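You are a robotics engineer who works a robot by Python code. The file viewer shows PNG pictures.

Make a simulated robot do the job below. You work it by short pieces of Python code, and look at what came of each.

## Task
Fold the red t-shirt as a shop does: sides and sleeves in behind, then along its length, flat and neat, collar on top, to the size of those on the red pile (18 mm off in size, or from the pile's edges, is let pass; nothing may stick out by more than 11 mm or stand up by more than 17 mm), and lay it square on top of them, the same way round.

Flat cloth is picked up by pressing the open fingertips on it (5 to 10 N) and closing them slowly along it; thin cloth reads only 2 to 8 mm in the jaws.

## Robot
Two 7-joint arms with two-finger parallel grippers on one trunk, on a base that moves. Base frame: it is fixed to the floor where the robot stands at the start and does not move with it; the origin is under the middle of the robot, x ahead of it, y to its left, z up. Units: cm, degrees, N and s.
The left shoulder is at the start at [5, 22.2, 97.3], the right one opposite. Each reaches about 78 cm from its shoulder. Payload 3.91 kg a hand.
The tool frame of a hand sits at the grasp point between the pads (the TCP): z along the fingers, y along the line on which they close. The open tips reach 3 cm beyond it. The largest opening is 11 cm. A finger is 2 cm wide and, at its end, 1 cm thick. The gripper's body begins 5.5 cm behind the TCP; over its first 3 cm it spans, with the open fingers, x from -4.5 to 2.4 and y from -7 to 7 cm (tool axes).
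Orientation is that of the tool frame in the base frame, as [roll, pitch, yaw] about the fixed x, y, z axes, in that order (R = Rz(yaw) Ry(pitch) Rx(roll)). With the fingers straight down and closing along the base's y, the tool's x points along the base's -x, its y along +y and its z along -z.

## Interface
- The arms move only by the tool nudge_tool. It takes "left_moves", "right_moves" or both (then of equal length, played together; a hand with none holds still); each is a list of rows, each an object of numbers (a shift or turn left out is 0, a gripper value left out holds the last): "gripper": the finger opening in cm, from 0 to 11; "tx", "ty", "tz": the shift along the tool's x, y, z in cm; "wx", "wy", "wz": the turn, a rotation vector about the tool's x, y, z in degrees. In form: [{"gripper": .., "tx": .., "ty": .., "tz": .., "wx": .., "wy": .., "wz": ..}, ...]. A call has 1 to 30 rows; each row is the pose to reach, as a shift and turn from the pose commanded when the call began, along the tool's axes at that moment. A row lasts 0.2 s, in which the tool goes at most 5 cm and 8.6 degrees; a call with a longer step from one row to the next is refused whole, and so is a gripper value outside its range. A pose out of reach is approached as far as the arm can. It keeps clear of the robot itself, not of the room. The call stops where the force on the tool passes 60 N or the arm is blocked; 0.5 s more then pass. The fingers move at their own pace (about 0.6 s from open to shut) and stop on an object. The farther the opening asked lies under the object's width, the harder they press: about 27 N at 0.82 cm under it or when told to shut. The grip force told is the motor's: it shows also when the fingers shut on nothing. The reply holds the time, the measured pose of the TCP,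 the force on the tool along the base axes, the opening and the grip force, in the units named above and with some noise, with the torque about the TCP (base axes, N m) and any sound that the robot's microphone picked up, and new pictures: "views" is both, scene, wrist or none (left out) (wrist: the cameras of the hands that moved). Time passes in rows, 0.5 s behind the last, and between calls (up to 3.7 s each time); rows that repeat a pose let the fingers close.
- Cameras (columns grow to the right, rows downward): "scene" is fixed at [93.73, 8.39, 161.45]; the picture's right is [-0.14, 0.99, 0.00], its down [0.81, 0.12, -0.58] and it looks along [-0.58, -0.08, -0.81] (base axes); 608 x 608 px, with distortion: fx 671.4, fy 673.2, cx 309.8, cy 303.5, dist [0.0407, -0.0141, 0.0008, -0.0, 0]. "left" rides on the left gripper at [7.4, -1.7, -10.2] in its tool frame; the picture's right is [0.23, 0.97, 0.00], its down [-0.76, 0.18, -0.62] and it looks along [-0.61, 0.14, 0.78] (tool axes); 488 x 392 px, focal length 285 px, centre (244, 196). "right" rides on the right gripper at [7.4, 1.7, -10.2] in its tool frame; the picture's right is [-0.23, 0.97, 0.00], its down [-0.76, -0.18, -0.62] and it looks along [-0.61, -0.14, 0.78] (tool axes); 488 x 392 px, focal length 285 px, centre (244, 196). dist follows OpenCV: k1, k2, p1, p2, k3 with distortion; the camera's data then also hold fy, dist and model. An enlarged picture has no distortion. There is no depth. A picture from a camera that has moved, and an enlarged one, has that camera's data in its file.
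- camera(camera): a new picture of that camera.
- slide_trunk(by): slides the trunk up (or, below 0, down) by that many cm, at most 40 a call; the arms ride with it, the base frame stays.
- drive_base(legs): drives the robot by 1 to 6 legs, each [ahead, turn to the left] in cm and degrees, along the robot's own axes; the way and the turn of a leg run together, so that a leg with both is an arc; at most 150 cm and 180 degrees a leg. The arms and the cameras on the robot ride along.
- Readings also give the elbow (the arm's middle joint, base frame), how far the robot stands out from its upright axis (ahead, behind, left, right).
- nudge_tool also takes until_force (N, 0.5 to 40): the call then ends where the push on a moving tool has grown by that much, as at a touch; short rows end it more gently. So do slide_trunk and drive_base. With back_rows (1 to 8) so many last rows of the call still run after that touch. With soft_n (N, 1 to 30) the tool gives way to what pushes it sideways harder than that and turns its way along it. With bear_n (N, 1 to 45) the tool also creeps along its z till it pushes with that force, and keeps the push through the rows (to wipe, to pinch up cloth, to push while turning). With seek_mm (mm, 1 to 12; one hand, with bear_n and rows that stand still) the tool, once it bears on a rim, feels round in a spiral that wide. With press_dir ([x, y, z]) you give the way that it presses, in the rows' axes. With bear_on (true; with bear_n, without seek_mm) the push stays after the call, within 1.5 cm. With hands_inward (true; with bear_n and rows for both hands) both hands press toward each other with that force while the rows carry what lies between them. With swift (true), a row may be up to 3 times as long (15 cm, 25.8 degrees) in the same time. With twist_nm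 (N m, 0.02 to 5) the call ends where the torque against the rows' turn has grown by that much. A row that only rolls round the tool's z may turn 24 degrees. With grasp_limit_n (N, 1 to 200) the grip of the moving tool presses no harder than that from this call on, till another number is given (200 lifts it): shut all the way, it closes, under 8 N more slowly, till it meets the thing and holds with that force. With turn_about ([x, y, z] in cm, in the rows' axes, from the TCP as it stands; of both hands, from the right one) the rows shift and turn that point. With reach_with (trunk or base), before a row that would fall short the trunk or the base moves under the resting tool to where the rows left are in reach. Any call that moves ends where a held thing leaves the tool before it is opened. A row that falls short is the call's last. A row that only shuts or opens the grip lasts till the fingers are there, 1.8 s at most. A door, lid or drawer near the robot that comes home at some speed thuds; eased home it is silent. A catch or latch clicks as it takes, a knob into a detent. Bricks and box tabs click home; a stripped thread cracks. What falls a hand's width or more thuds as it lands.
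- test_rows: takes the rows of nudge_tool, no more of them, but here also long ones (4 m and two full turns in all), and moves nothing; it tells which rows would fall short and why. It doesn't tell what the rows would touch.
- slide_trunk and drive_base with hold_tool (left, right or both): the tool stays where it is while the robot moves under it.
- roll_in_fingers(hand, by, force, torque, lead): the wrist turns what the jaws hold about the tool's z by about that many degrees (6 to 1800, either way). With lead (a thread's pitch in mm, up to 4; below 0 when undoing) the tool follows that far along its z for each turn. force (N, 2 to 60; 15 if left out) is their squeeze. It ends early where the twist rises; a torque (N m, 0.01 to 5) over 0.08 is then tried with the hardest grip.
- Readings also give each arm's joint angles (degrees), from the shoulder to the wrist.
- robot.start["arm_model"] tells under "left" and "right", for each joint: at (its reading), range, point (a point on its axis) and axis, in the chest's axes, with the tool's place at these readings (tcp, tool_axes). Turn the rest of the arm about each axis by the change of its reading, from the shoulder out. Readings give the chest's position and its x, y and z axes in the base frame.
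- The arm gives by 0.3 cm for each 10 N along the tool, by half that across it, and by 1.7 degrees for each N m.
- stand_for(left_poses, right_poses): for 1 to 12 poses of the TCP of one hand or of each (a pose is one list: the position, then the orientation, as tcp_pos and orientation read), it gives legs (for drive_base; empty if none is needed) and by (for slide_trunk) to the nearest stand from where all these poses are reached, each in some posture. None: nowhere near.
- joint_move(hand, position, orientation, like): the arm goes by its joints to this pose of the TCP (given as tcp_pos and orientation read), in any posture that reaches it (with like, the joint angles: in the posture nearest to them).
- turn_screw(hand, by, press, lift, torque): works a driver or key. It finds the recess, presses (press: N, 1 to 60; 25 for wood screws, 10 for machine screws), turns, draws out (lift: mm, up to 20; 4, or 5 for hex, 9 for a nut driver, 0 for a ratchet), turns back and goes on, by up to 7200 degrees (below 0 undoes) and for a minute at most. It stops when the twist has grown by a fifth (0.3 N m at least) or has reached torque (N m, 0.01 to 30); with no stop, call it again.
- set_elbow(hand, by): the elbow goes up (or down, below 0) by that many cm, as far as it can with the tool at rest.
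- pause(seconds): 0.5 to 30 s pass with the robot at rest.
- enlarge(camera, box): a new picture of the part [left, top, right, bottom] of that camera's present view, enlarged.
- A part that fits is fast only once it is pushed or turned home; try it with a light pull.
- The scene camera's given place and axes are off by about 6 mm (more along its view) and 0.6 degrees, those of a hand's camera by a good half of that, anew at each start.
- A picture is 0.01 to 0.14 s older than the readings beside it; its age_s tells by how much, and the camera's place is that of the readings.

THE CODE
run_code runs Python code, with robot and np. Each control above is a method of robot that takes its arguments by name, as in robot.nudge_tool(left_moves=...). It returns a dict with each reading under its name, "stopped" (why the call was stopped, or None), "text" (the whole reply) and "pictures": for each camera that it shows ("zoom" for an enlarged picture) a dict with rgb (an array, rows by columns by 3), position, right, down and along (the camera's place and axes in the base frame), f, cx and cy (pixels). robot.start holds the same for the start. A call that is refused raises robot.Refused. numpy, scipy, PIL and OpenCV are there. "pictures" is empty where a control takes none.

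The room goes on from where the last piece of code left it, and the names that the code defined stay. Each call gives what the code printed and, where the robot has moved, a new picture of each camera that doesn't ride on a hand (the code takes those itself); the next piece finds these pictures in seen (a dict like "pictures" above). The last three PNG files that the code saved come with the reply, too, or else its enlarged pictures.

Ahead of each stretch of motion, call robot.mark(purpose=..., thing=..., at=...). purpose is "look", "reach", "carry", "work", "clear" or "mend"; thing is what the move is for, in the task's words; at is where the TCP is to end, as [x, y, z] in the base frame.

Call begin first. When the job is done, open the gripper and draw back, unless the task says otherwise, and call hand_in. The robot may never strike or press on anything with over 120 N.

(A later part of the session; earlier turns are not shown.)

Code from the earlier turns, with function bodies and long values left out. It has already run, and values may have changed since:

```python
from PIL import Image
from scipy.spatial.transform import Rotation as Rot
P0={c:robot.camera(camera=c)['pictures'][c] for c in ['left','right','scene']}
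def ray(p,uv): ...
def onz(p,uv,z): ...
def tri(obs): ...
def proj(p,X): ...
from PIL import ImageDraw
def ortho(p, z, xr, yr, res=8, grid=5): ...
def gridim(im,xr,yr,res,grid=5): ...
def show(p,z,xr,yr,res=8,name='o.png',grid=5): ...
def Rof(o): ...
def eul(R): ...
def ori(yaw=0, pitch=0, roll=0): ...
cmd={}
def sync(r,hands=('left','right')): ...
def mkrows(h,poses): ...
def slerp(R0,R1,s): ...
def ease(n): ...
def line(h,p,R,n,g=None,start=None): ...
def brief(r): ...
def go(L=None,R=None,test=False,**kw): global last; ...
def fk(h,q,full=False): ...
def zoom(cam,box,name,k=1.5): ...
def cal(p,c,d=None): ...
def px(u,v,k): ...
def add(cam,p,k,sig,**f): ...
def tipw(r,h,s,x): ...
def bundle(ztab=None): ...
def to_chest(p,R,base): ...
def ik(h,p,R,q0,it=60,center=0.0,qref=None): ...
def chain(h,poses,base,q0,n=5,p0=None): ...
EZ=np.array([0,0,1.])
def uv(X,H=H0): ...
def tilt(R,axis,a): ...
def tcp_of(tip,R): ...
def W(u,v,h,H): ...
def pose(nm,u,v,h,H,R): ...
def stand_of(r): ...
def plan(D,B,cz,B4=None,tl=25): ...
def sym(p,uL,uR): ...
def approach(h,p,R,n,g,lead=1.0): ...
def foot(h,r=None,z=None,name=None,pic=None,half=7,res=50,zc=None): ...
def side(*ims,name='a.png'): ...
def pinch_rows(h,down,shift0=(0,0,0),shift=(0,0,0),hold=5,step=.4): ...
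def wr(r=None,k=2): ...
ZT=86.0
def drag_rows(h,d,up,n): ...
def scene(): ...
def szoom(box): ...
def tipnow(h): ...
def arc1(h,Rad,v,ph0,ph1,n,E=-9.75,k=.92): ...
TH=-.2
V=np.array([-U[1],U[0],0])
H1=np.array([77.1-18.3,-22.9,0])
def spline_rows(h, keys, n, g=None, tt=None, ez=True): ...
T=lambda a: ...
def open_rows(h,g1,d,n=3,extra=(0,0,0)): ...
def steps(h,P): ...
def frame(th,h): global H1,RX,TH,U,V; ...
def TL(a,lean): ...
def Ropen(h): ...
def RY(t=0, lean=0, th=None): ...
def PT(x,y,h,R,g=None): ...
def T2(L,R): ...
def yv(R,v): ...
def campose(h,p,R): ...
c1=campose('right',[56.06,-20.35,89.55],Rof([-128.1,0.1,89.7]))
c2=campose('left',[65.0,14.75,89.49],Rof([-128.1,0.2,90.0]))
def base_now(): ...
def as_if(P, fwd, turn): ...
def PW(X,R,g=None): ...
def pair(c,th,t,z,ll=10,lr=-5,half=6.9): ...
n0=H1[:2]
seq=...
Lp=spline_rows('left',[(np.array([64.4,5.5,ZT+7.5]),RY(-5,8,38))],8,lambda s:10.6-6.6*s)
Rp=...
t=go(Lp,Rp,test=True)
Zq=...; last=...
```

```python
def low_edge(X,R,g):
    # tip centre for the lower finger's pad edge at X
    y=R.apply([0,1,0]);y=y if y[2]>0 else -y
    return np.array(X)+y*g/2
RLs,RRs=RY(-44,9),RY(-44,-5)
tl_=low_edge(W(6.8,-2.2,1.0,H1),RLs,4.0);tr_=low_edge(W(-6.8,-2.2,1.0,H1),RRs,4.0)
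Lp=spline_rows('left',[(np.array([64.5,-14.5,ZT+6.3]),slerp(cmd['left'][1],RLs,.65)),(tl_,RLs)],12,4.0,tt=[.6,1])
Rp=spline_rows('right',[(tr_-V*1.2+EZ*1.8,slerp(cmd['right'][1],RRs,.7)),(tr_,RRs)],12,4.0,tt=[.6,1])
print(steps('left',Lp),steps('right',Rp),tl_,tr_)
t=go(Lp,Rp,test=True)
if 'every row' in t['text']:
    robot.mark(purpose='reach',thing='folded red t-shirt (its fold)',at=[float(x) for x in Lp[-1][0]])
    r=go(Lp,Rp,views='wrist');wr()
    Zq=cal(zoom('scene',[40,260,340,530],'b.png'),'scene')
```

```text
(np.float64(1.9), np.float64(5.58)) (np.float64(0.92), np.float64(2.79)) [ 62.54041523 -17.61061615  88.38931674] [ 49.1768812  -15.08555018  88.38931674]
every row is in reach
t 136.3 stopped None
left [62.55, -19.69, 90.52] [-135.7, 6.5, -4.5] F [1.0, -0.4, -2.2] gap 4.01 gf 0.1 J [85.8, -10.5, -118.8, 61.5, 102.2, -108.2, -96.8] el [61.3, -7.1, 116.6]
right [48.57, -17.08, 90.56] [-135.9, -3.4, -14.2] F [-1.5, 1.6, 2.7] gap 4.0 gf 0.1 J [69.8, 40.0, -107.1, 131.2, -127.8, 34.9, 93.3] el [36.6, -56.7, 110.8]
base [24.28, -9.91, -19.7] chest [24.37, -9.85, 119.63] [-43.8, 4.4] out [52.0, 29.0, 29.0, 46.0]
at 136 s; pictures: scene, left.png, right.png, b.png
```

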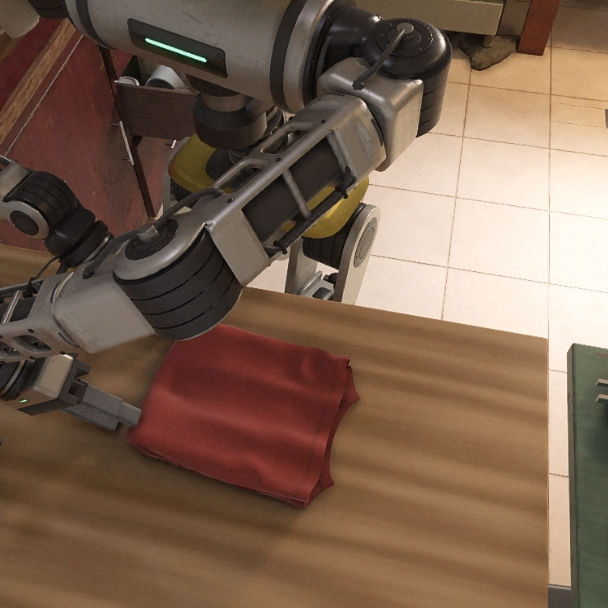

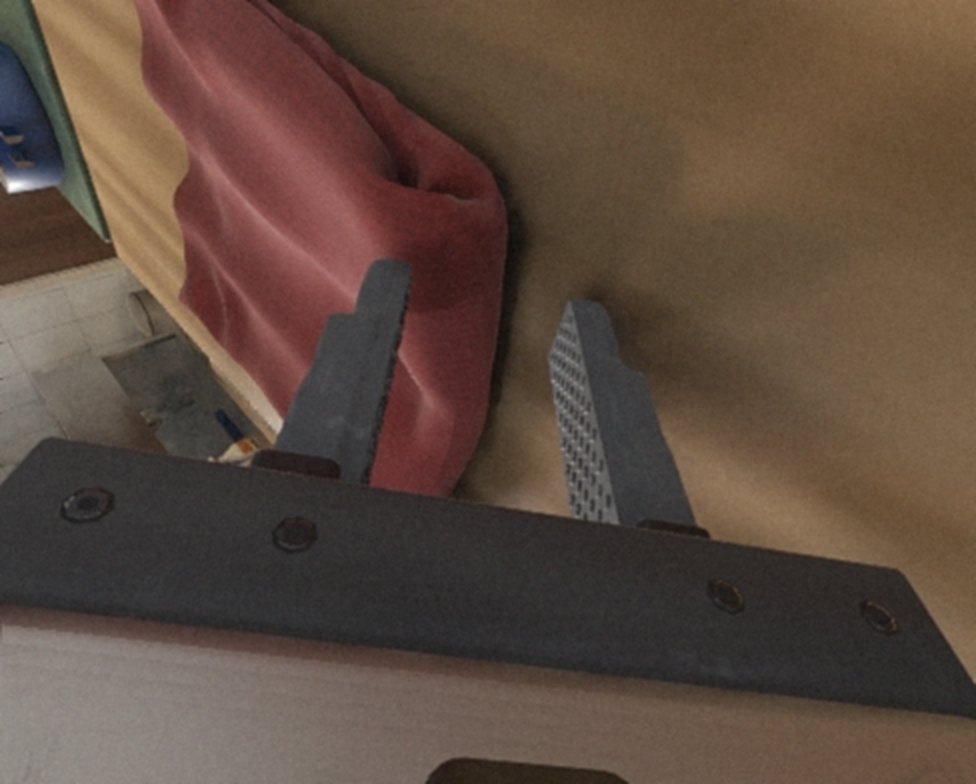

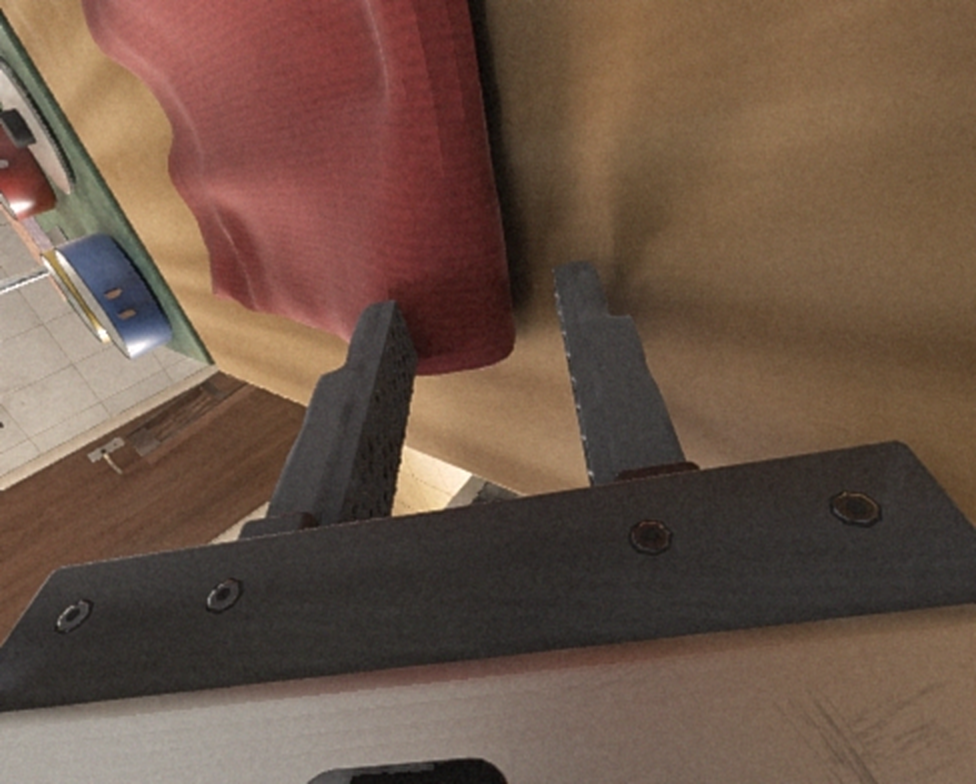

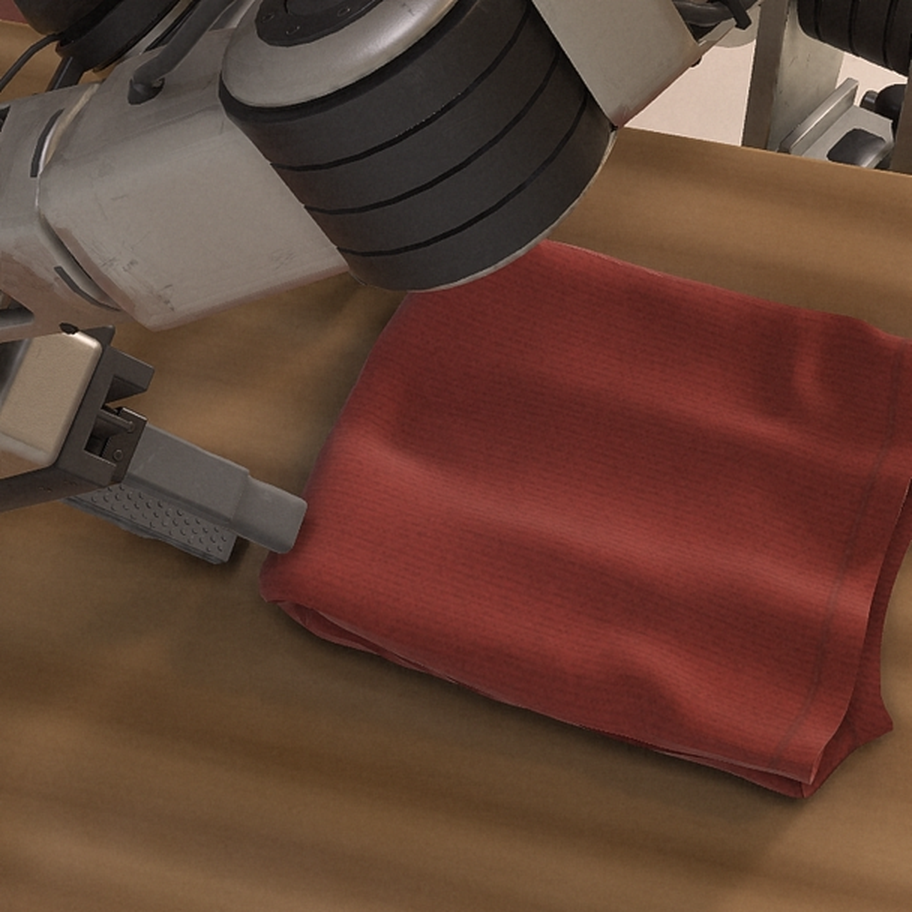

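```python
sync(last)
RLs,RRs=RY(-46,9),RY(-44,-5)
g=4.2
Lp=spline_rows('left',[(low_edge(W(6.8,-1,.76,H1),RLs,g),RLs),(low_edge(W(6.8,1.2,.74,H1),RLs,g),RLs)],7,g,tt=[.35,1])
Rp=spline_rows('right',[(low_edge(W(-6.8,-1.2,.70,H1),RRs,g),RRs),(low_edge(W(-6.8,.8,.68,H1),RRs,g),RRs)],7,g,tt=[.35,1])
t=go(Lp,Rp,test=True)
if 'every row' in t['text']:
    robot.mark(purpose='reach',thing='folded red t-shirt (its fold)',at=[float(x) for x in Lp[-1][0]])
    r=go(Lp,Rp,views='wrist');wr()
    Zq=cal(zoom('scene',[40,260,340,530],'b.png'),'scene')
```

```text
every row is in reach
t 138.1 stopped None
left [63.25, -16.67, 90.4] [-133.8, 6.1, -4.3] F [0.3, -2.7, 1.8] gap 4.3 gf 0.0 J [86.7, -5.3, -119.5, 68.4, 101.2, -108.1, -94.9] el [62.7, -4.8, 116.9]
right [48.97, -14.41, 90.44] [-136.3, -3.8, -14.2] F [-2.1, -7.8, 9.9] gap 4.3 gf 0.2 J [67.9, 33.8, -105.2, 129.6, -132.1, 38.8, 99.0] el [38.8, -54.6, 109.3]
base [24.28, -9.91, -19.7] chest [24.29, -9.95, 119.53] [-43.8, 4.4] out [51.0, 29.0, 29.0, 44.0]
at 139 s; pictures: scene, left.png, right.png, b.png
```

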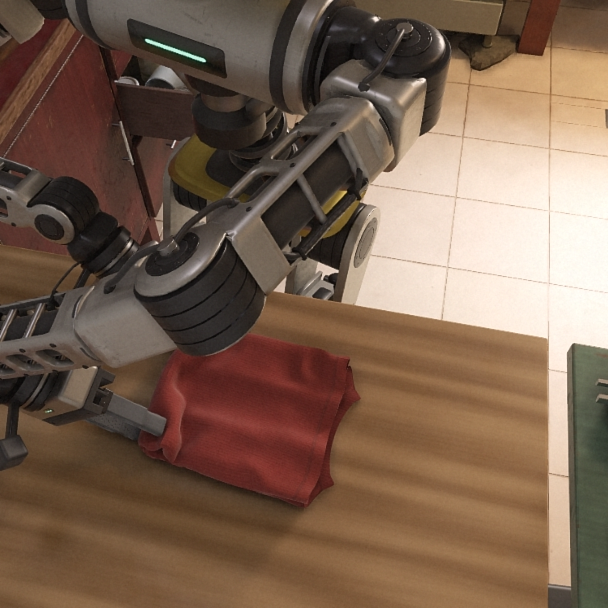

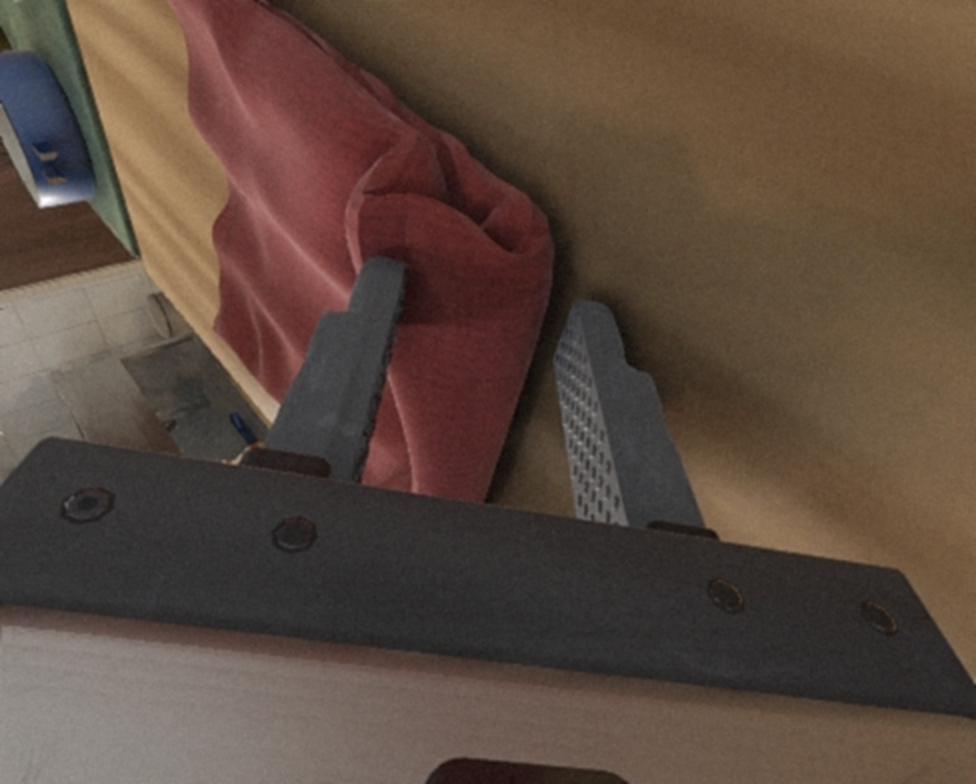

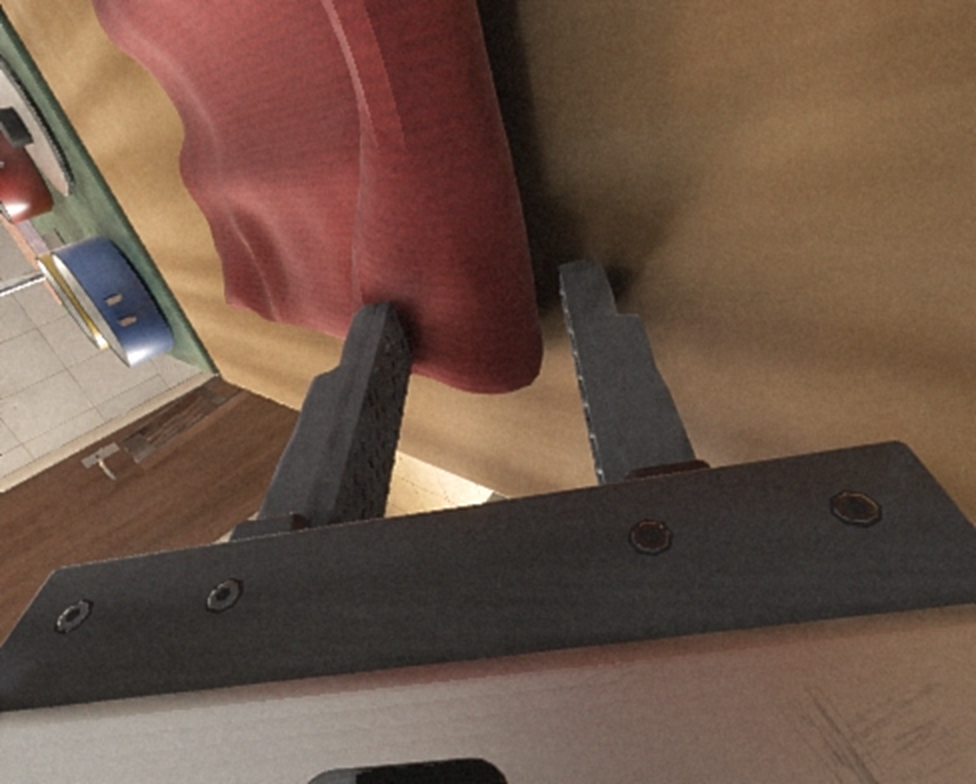

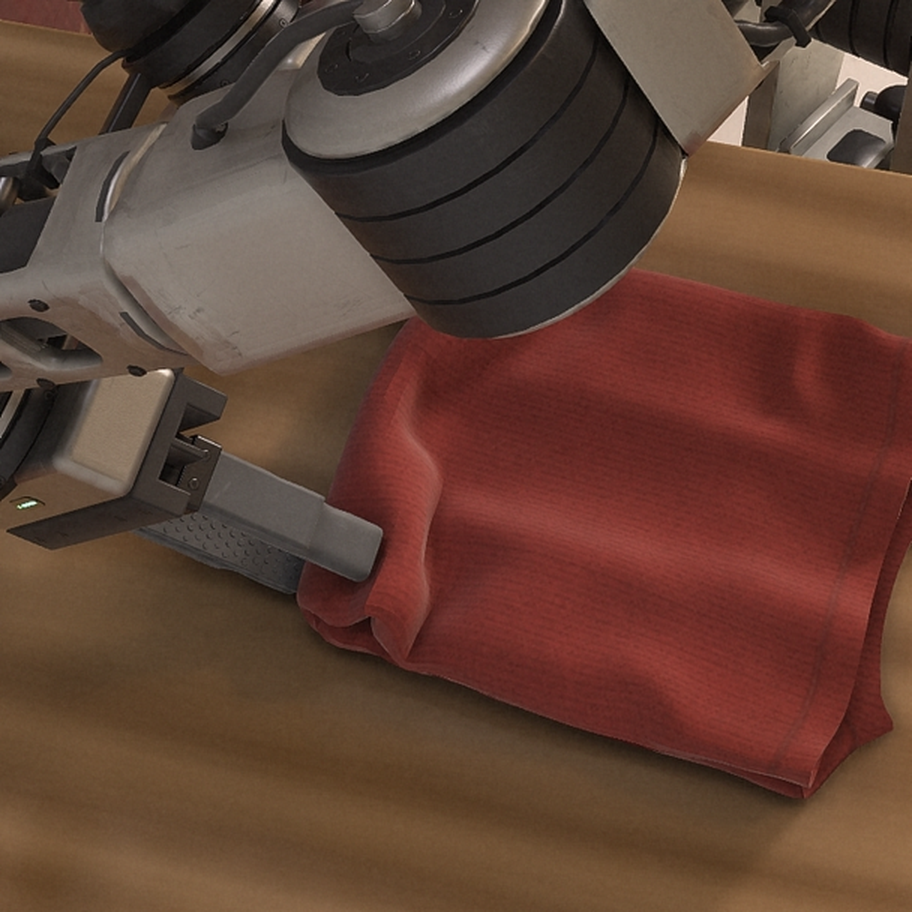

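```python
zl=cal(zoom('left',[150,50,330,200],'a.png',2),'left');zr=cal(zoom('right',[150,70,330,220],'c.png',2),'right')
zs=cal(zoom('scene',[100,380,200,480],'b.png'),'scene')
def overlay(p,name,k,hs):
    I=Image.open(name).convert('RGB');Dr=ImageDraw.Draw(I)
    for h in hs:
        c=np.array(last[h+'_tcp_pos']);Rr=Rof(last[h+'_orientation']);g=last[h+'_finger_gap']
        for zz,col in((3,(0,255,0)),(2,(255,255,0)),(1,(0,200,255))):
            pts=[c+Rr.apply([x,y*g/2,zz]) for x,y in((-1,-1),(1,-1),(1,1),(-1,1),(-1,-1))]
            Dr.line([tuple((proj(p,q)[0]+.5)*k) for q in pts],fill=col,width=1)
    I.save(name)
overlay(zl,'a.png',2,['left']);overlay(zr,'c.png',2,['right']);overlay(zs,'b.png',1.5,['left'])
```

```text
at 144 s; pictures: a.png, c.png, b.png
```

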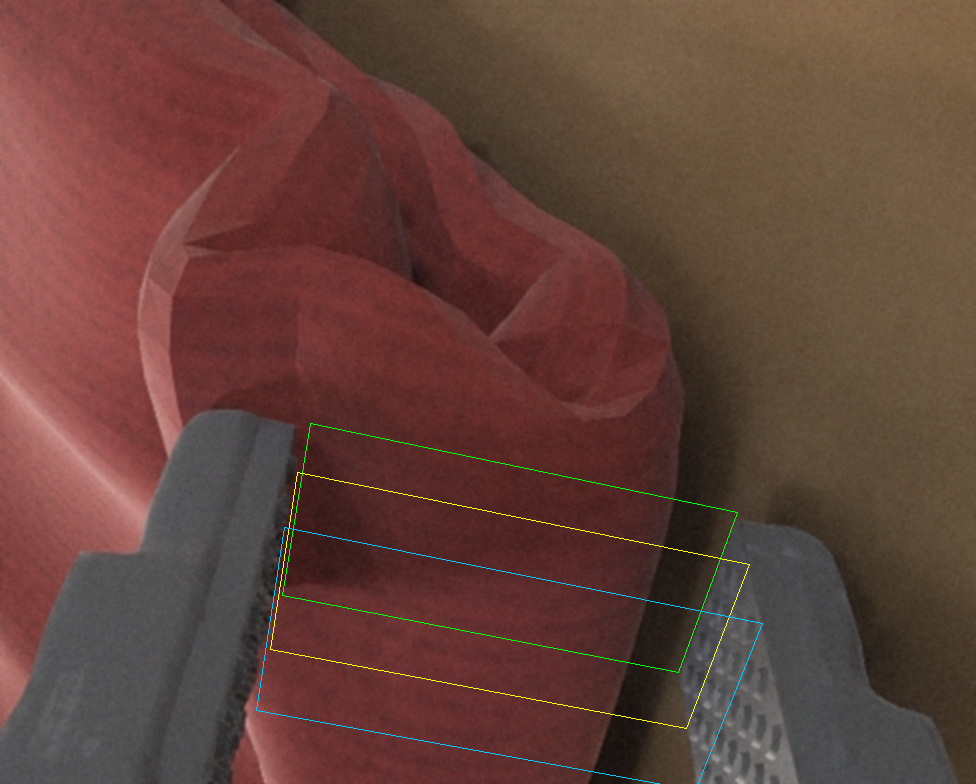

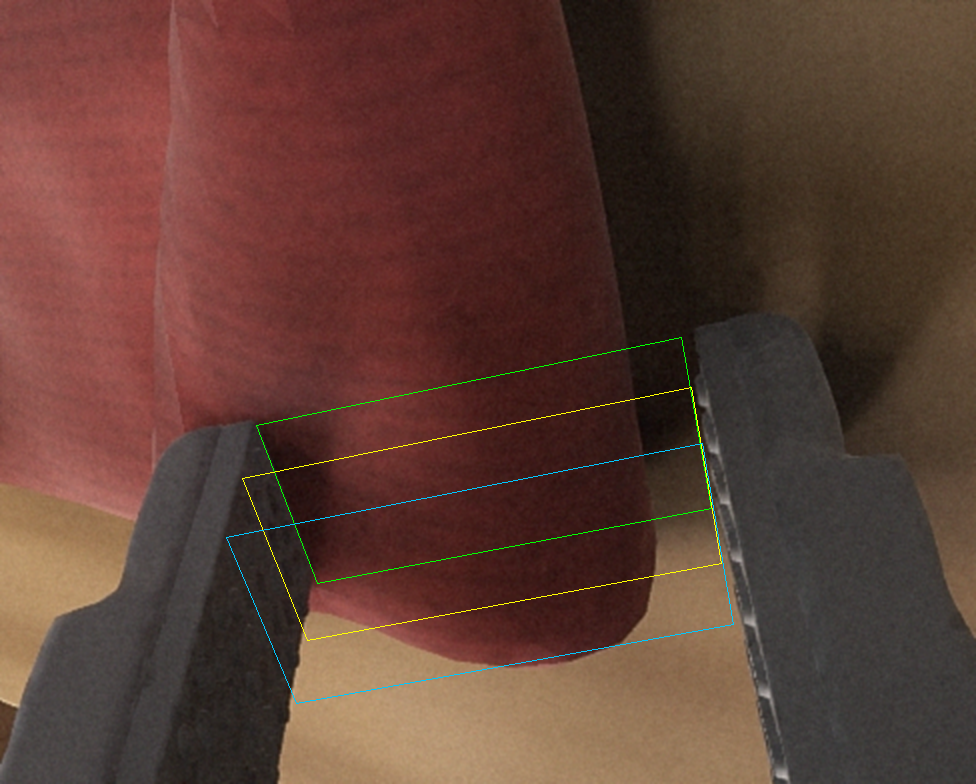

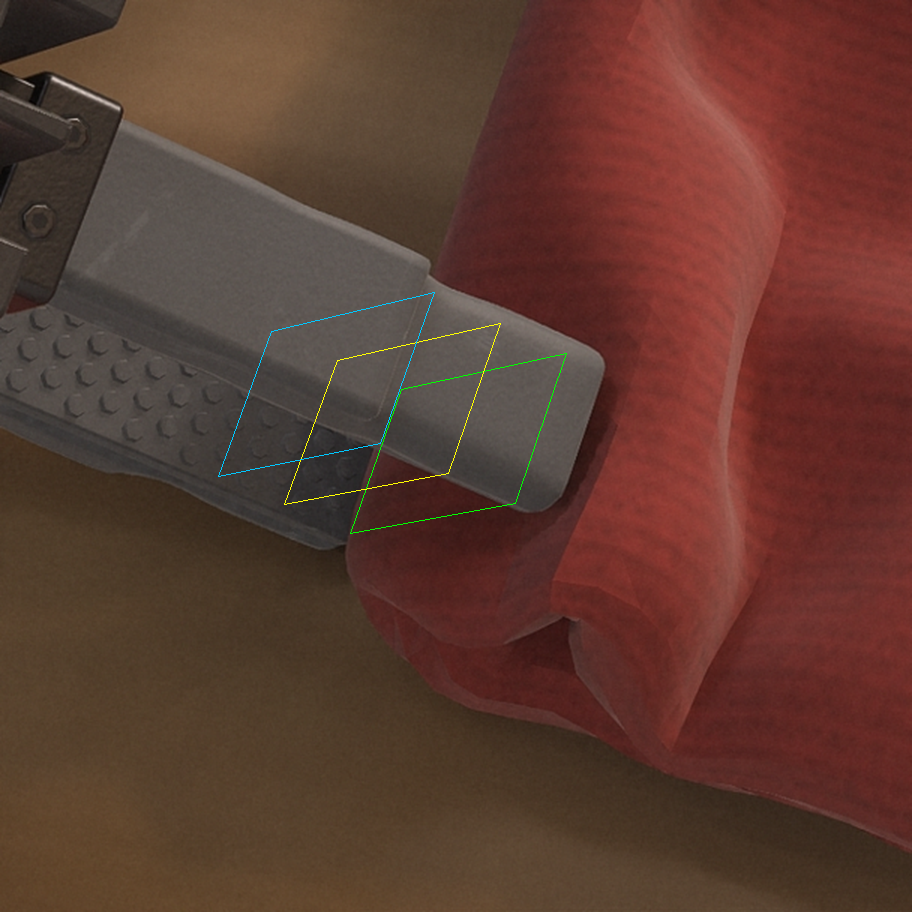

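```python
sync(last)
def edge_rows(h,u,lean,keys):
    out=[]
    for v,a,g in keys:
        R=RY(-a,lean);hh=np.sin(np.radians(a))+abs(np.sin(np.radians(lean)))*np.cos(np.radians(a))+.1
        out.append((tcp_of(low_edge(W(u,v,hh,H1),R,g),R),R,g))
    return out
for h in('left','right'):
    R=cmd[h][1];y=Ropen(h);print(h,uv(tipnow(h)-y*2.15,H1),(tipnow(h)-y*2.15)[2]-ZT,uv(tipnow(h)+y*2.15,H1),(tipnow(h)+y*2.15)[2]-ZT)
```

```text
left [6.8639763  0.92466322] 0.7923291384100679 [6.85996326 3.91909307] 3.8783255382771387
right [-6.85533884  0.3665891 ] 0.7937354698458421 [-6.86207255  3.48156898] 3.7579984518612832
at 144 s; pictures: none, as the robot has not moved
```

```python
K=[(1.1,42.5,4.15),(1.3,39,3.95),(1.5,35,3.7),(1.7,31,3.4),(1.85,28,3.1),(1.9,26,3.0)]
Lp=edge_rows('left',6.85,9,K);Rp=edge_rows('right',-6.85,-5,[(v-.5,a-1*(a>30),g) for v,a,g in K])
t=go(Lp,Rp,test=True)
if 'every row' in t['text']:
    robot.mark(purpose='reach',thing='folded red t-shirt (its fold)',at=[float(x) for x in Lp[-1][0]])
    r=go(Lp,Rp)
    zl=cal(zoom('left',[150,50,330,200],'a.png',2),'left');zr=cal(zoom('right',[150,70,330,220],'c.png',2),'right')
    zs=cal(zoom('scene',[100,380,200,480],'b.png'),'scene')
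    overlay(zl,'a.png',2,['left']);overlay(zr,'c.png',2,['right']);overlay(zs,'b.png',1.5,['left'])
```

```text
every row is in reach
t 149.8 stopped None
left [63.58, -14.86, 89.93] [-153.5, 8.3, -6.5] F [2.3, 0.8, 0.2] gap 2.83 gf 0.1 J [89.8, 10.4, -114.6, 86.5, 98.5, -92.2, -94.2] el [65.7, 2.7, 118.7]
right [49.36, -12.51, 89.92] [-153.3, -4.6, -12.8] F [-2.6, 0.7, 4.7] gap 3.1 gf 0.1 J [72.5, 19.1, -104.1, 125.9, -126.6, 59.6, 105.7] el [44.5, -49.1, 110.5]
base [24.28, -9.91, -19.7] chest [24.35, -9.84, 119.63] [-43.8, 4.4] out [51.0, 29.0, 32.0, 36.0]
at 150 s; pictures: scene, a.png, c.png, b.png
```

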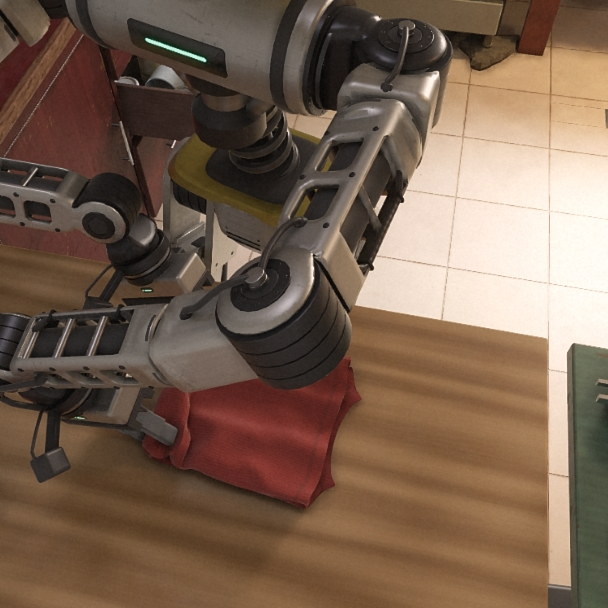

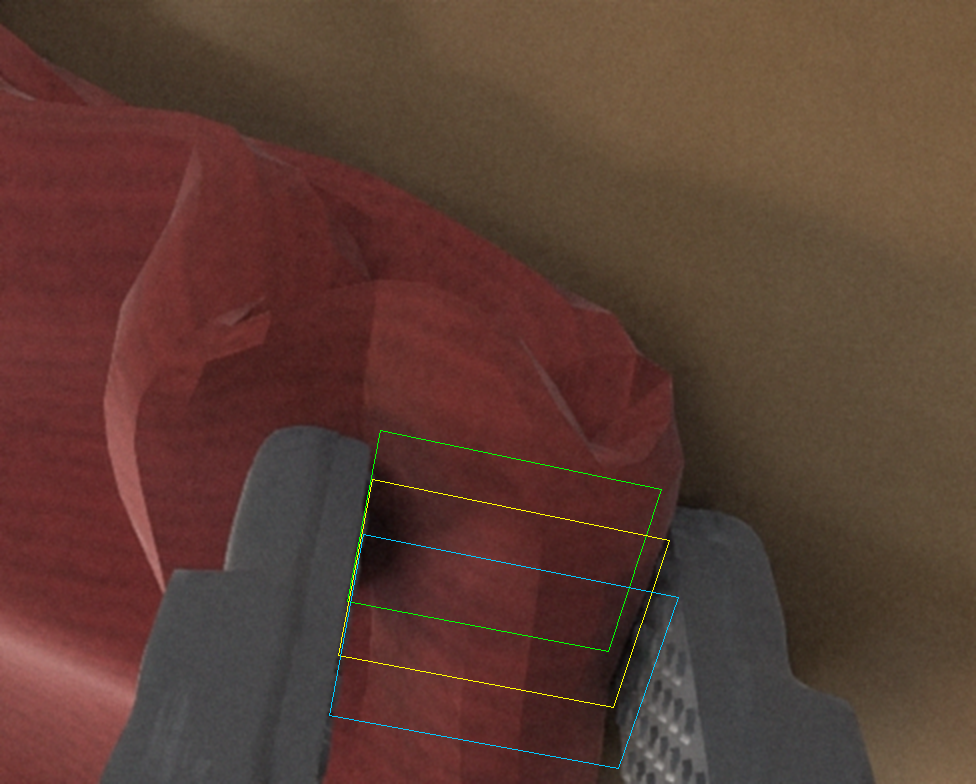

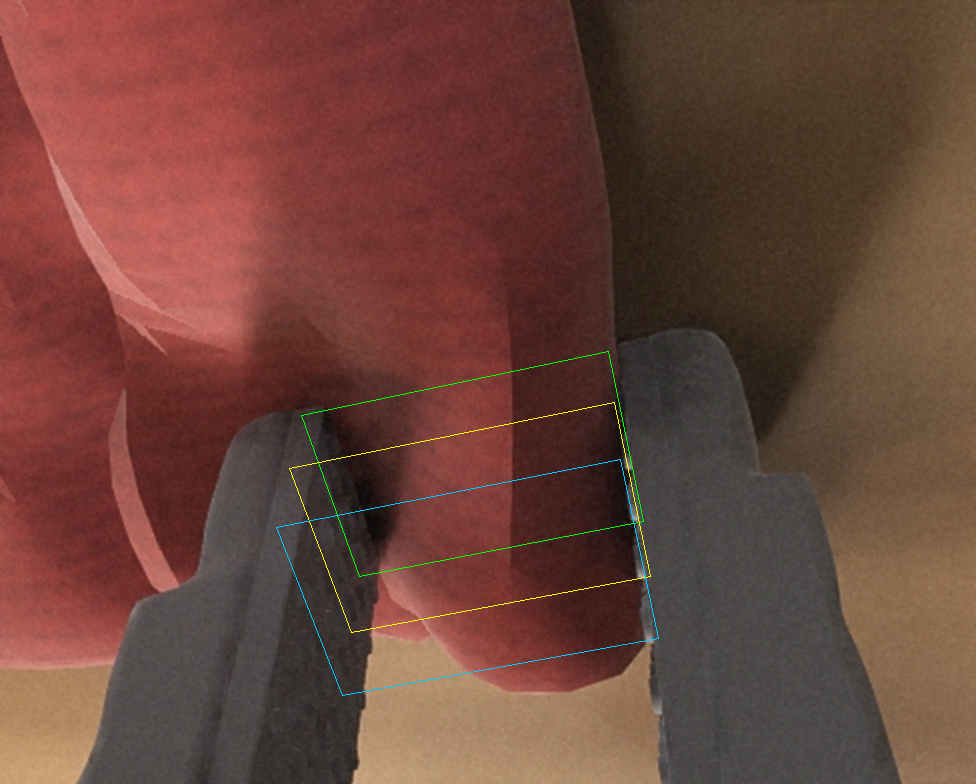

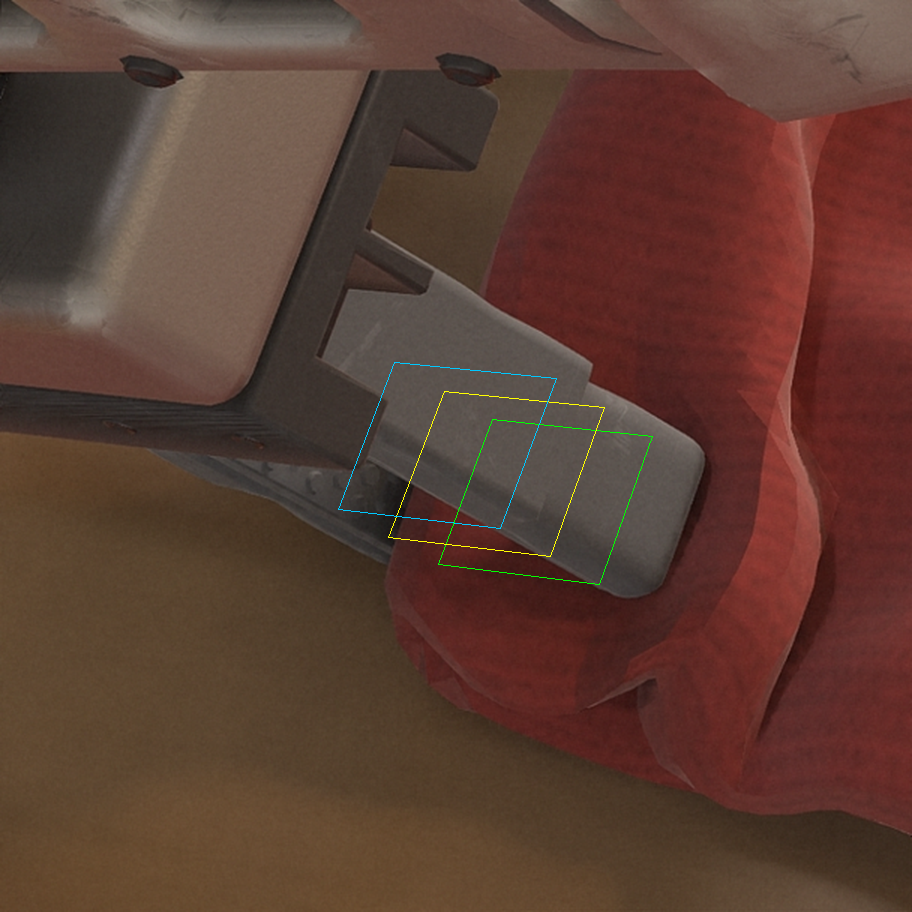

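```python
sync(last)
def close_rows(h,adv=.35):
    p,R=cmd[h];gs=[2.5,2.1,1.7,1.3,.9,0,0]
    return [(p+R.apply([0,0,adv])*min(1,(i+1)/5),R,g) for i,g in enumerate(gs)]
robot.mark(purpose='reach',thing='folded red t-shirt (grip its fold)',at=[float(x) for x in cmd['left'][0]])
r=go(close_rows('left'),close_rows('right'))
zl=cal(zoom('left',[150,50,330,200],'a.png',2),'left');zr=cal(zoom('right',[150,70,330,220],'c.png',2),'right')
zs=cal(zoom('scene',[100,380,200,480],'b.png'),'scene')
overlay(zl,'a.png',2,['left']);overlay(zr,'c.png',2,['right']);overlay(zs,'b.png',1.5,['left'])
```

```text
t 152.3 stopped None
left [63.55, -14.7, 89.73] [-153.5, 8.2, -6.3] F [0.6, 1.0, 4.9] gap 0.83 gf 20.8 J [89.5, 10.7, -114.7, 86.7, 98.1, -92.1, -94.0] el [65.7, 2.8, 118.6]
right [49.39, -12.38, 89.67] [-153.1, -4.6, -12.8] F [-2.1, 0.1, 6.1] gap 0.79 gf 16.5 J [71.9, 19.0, -104.1, 125.5, -127.1, 59.3, 105.5] el [44.5, -49.0, 110.2]
base [24.28, -9.91, -19.7] chest [24.31, -9.86, 119.64] [-43.8, 4.4] out [51.0, 29.0, 33.0, 36.0]
at 152 s; pictures: scene, a.png, c.png, b.png
```

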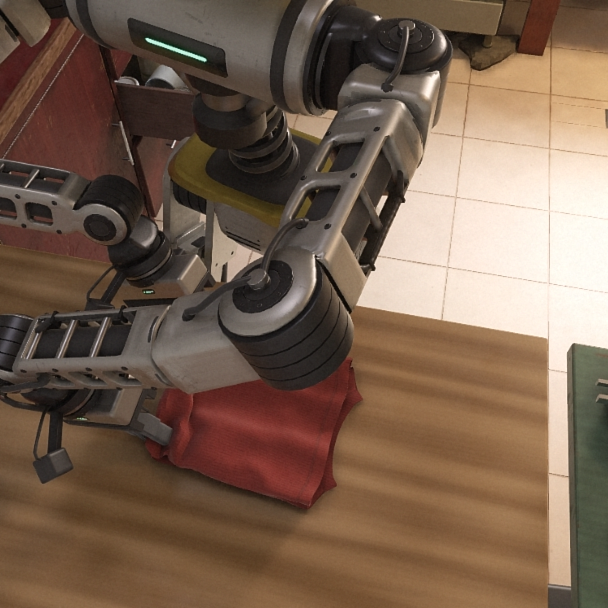

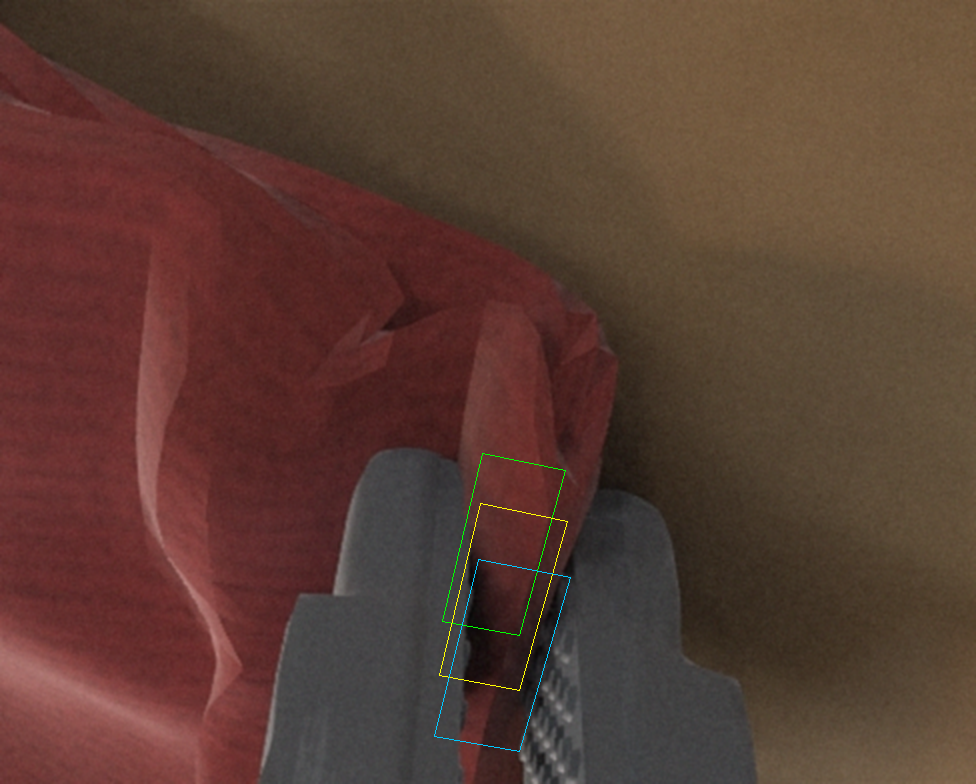

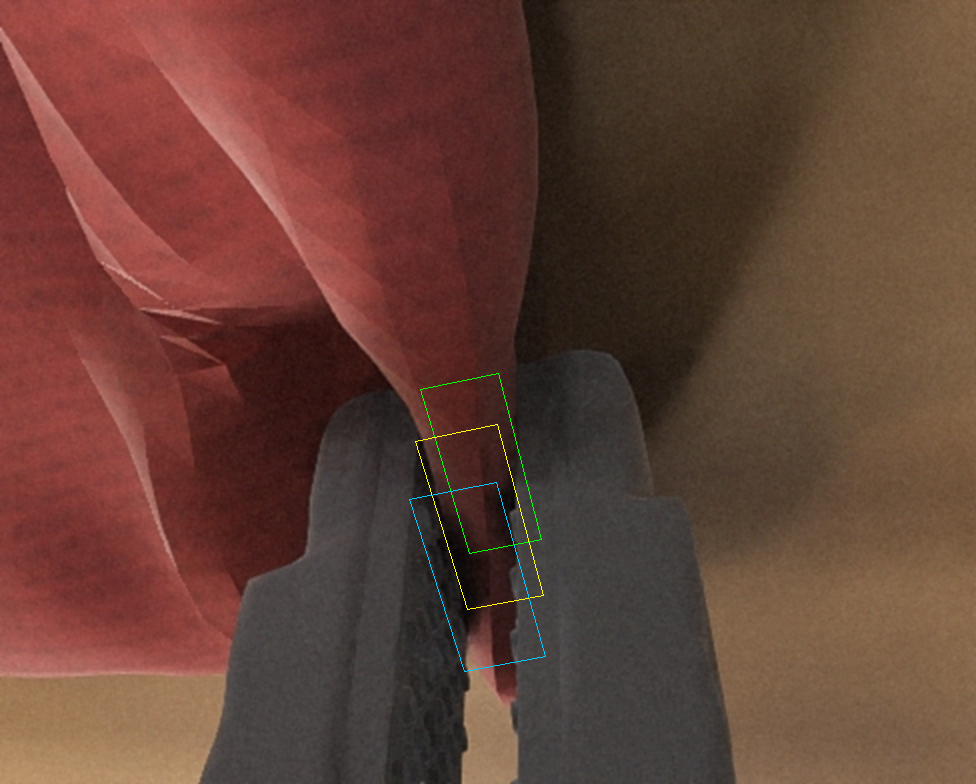

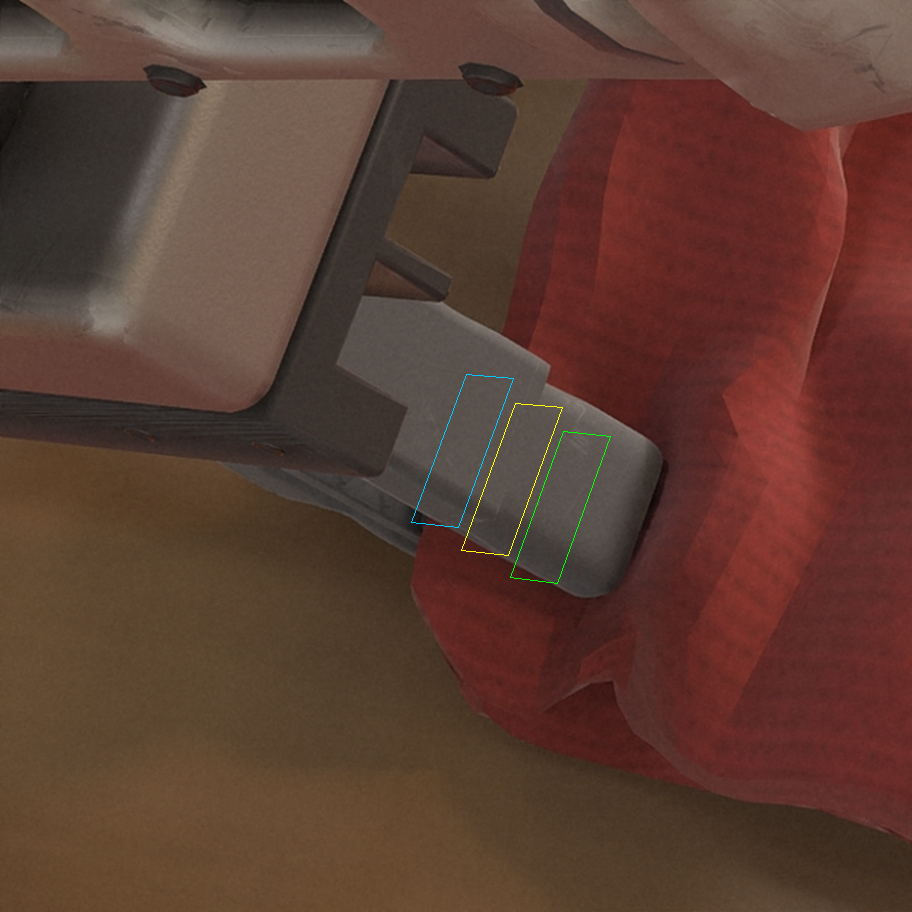

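```python
sync(last)
K=[(2.5,28,1.4),(1.8,33,2.0),(1.0,38,2.7),(0.2,43,3.4),(-.6,46,4.2),(-1.2,46,5.0),(-1.4,46,5.6)]
def edge_rows(h,u,lean,keys,dh=.16):
    out=[]
    for v,a,g in keys:
        R=RY(-a,lean);hh=np.sin(np.radians(a))+abs(np.sin(np.radians(lean)))*np.cos(np.radians(a))+dh
        out.append((tcp_of(low_edge(W(u,v,hh,H1),R,g),R),R,g))
    return out
Lp=edge_rows('left',6.85,9,K,.25);Rp=edge_rows('right',-6.85,-5,[(v-.4,a,g) for v,a,g in K],.25)
print(steps('left',Lp))
t=go(Lp,Rp,test=True)
def look3(box=[100,380,200,480]):
    global zl,zr,zs
    zl=cal(zoom('left',[120,30,340,210],'a.png',2),'left');zr=cal(zoom('right',[130,50,350,230],'c.png',2),'right')
    zs=cal(zoom('scene',box,'b.png'),'scene')
    overlay(zl,'a.png',2,['left']);overlay(zr,'c.png',2,['right']);overlay(zs,'b.png',1.5,['left'])
if 'every row' in t['text']:
    robot.mark(purpose='mend',thing='folded red t-shirt (regrip its fold)',at=[float(x) for x in Lp[-1][0]])
    r=go(Lp,Rp);look3([90,300,370,530])
```

```text
(np.float64(0.85), np.float64(5.0))
every row is in reach
t 154.2 stopped None
left [62.91, -18.53, 90.98] [-133.6, 6.4, -4.4] F [-1.2, 1.4, -2.2] gap 5.65 gf 0.1 J [86.7, -9.4, -119.9, 63.3, 102.7, -109.1, -96.7] el [61.6, -6.6, 117.0]
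right [48.71, -16.25, 91.0] [-134.2, -3.4, -14.3] F [-1.9, 1.0, -0.2] gap 5.62 gf 0.1 J [68.1, 39.3, -105.4, 131.0, -128.3, 34.6, 93.3] el [36.6, -56.4, 110.1]
base [24.28, -9.92, -19.7] chest [24.36, -9.85, 119.68] [-43.8, 4.4] out [52.0, 29.0, 29.0, 46.0]
at 154 s; pictures: scene, a.png, c.png, b.png
```

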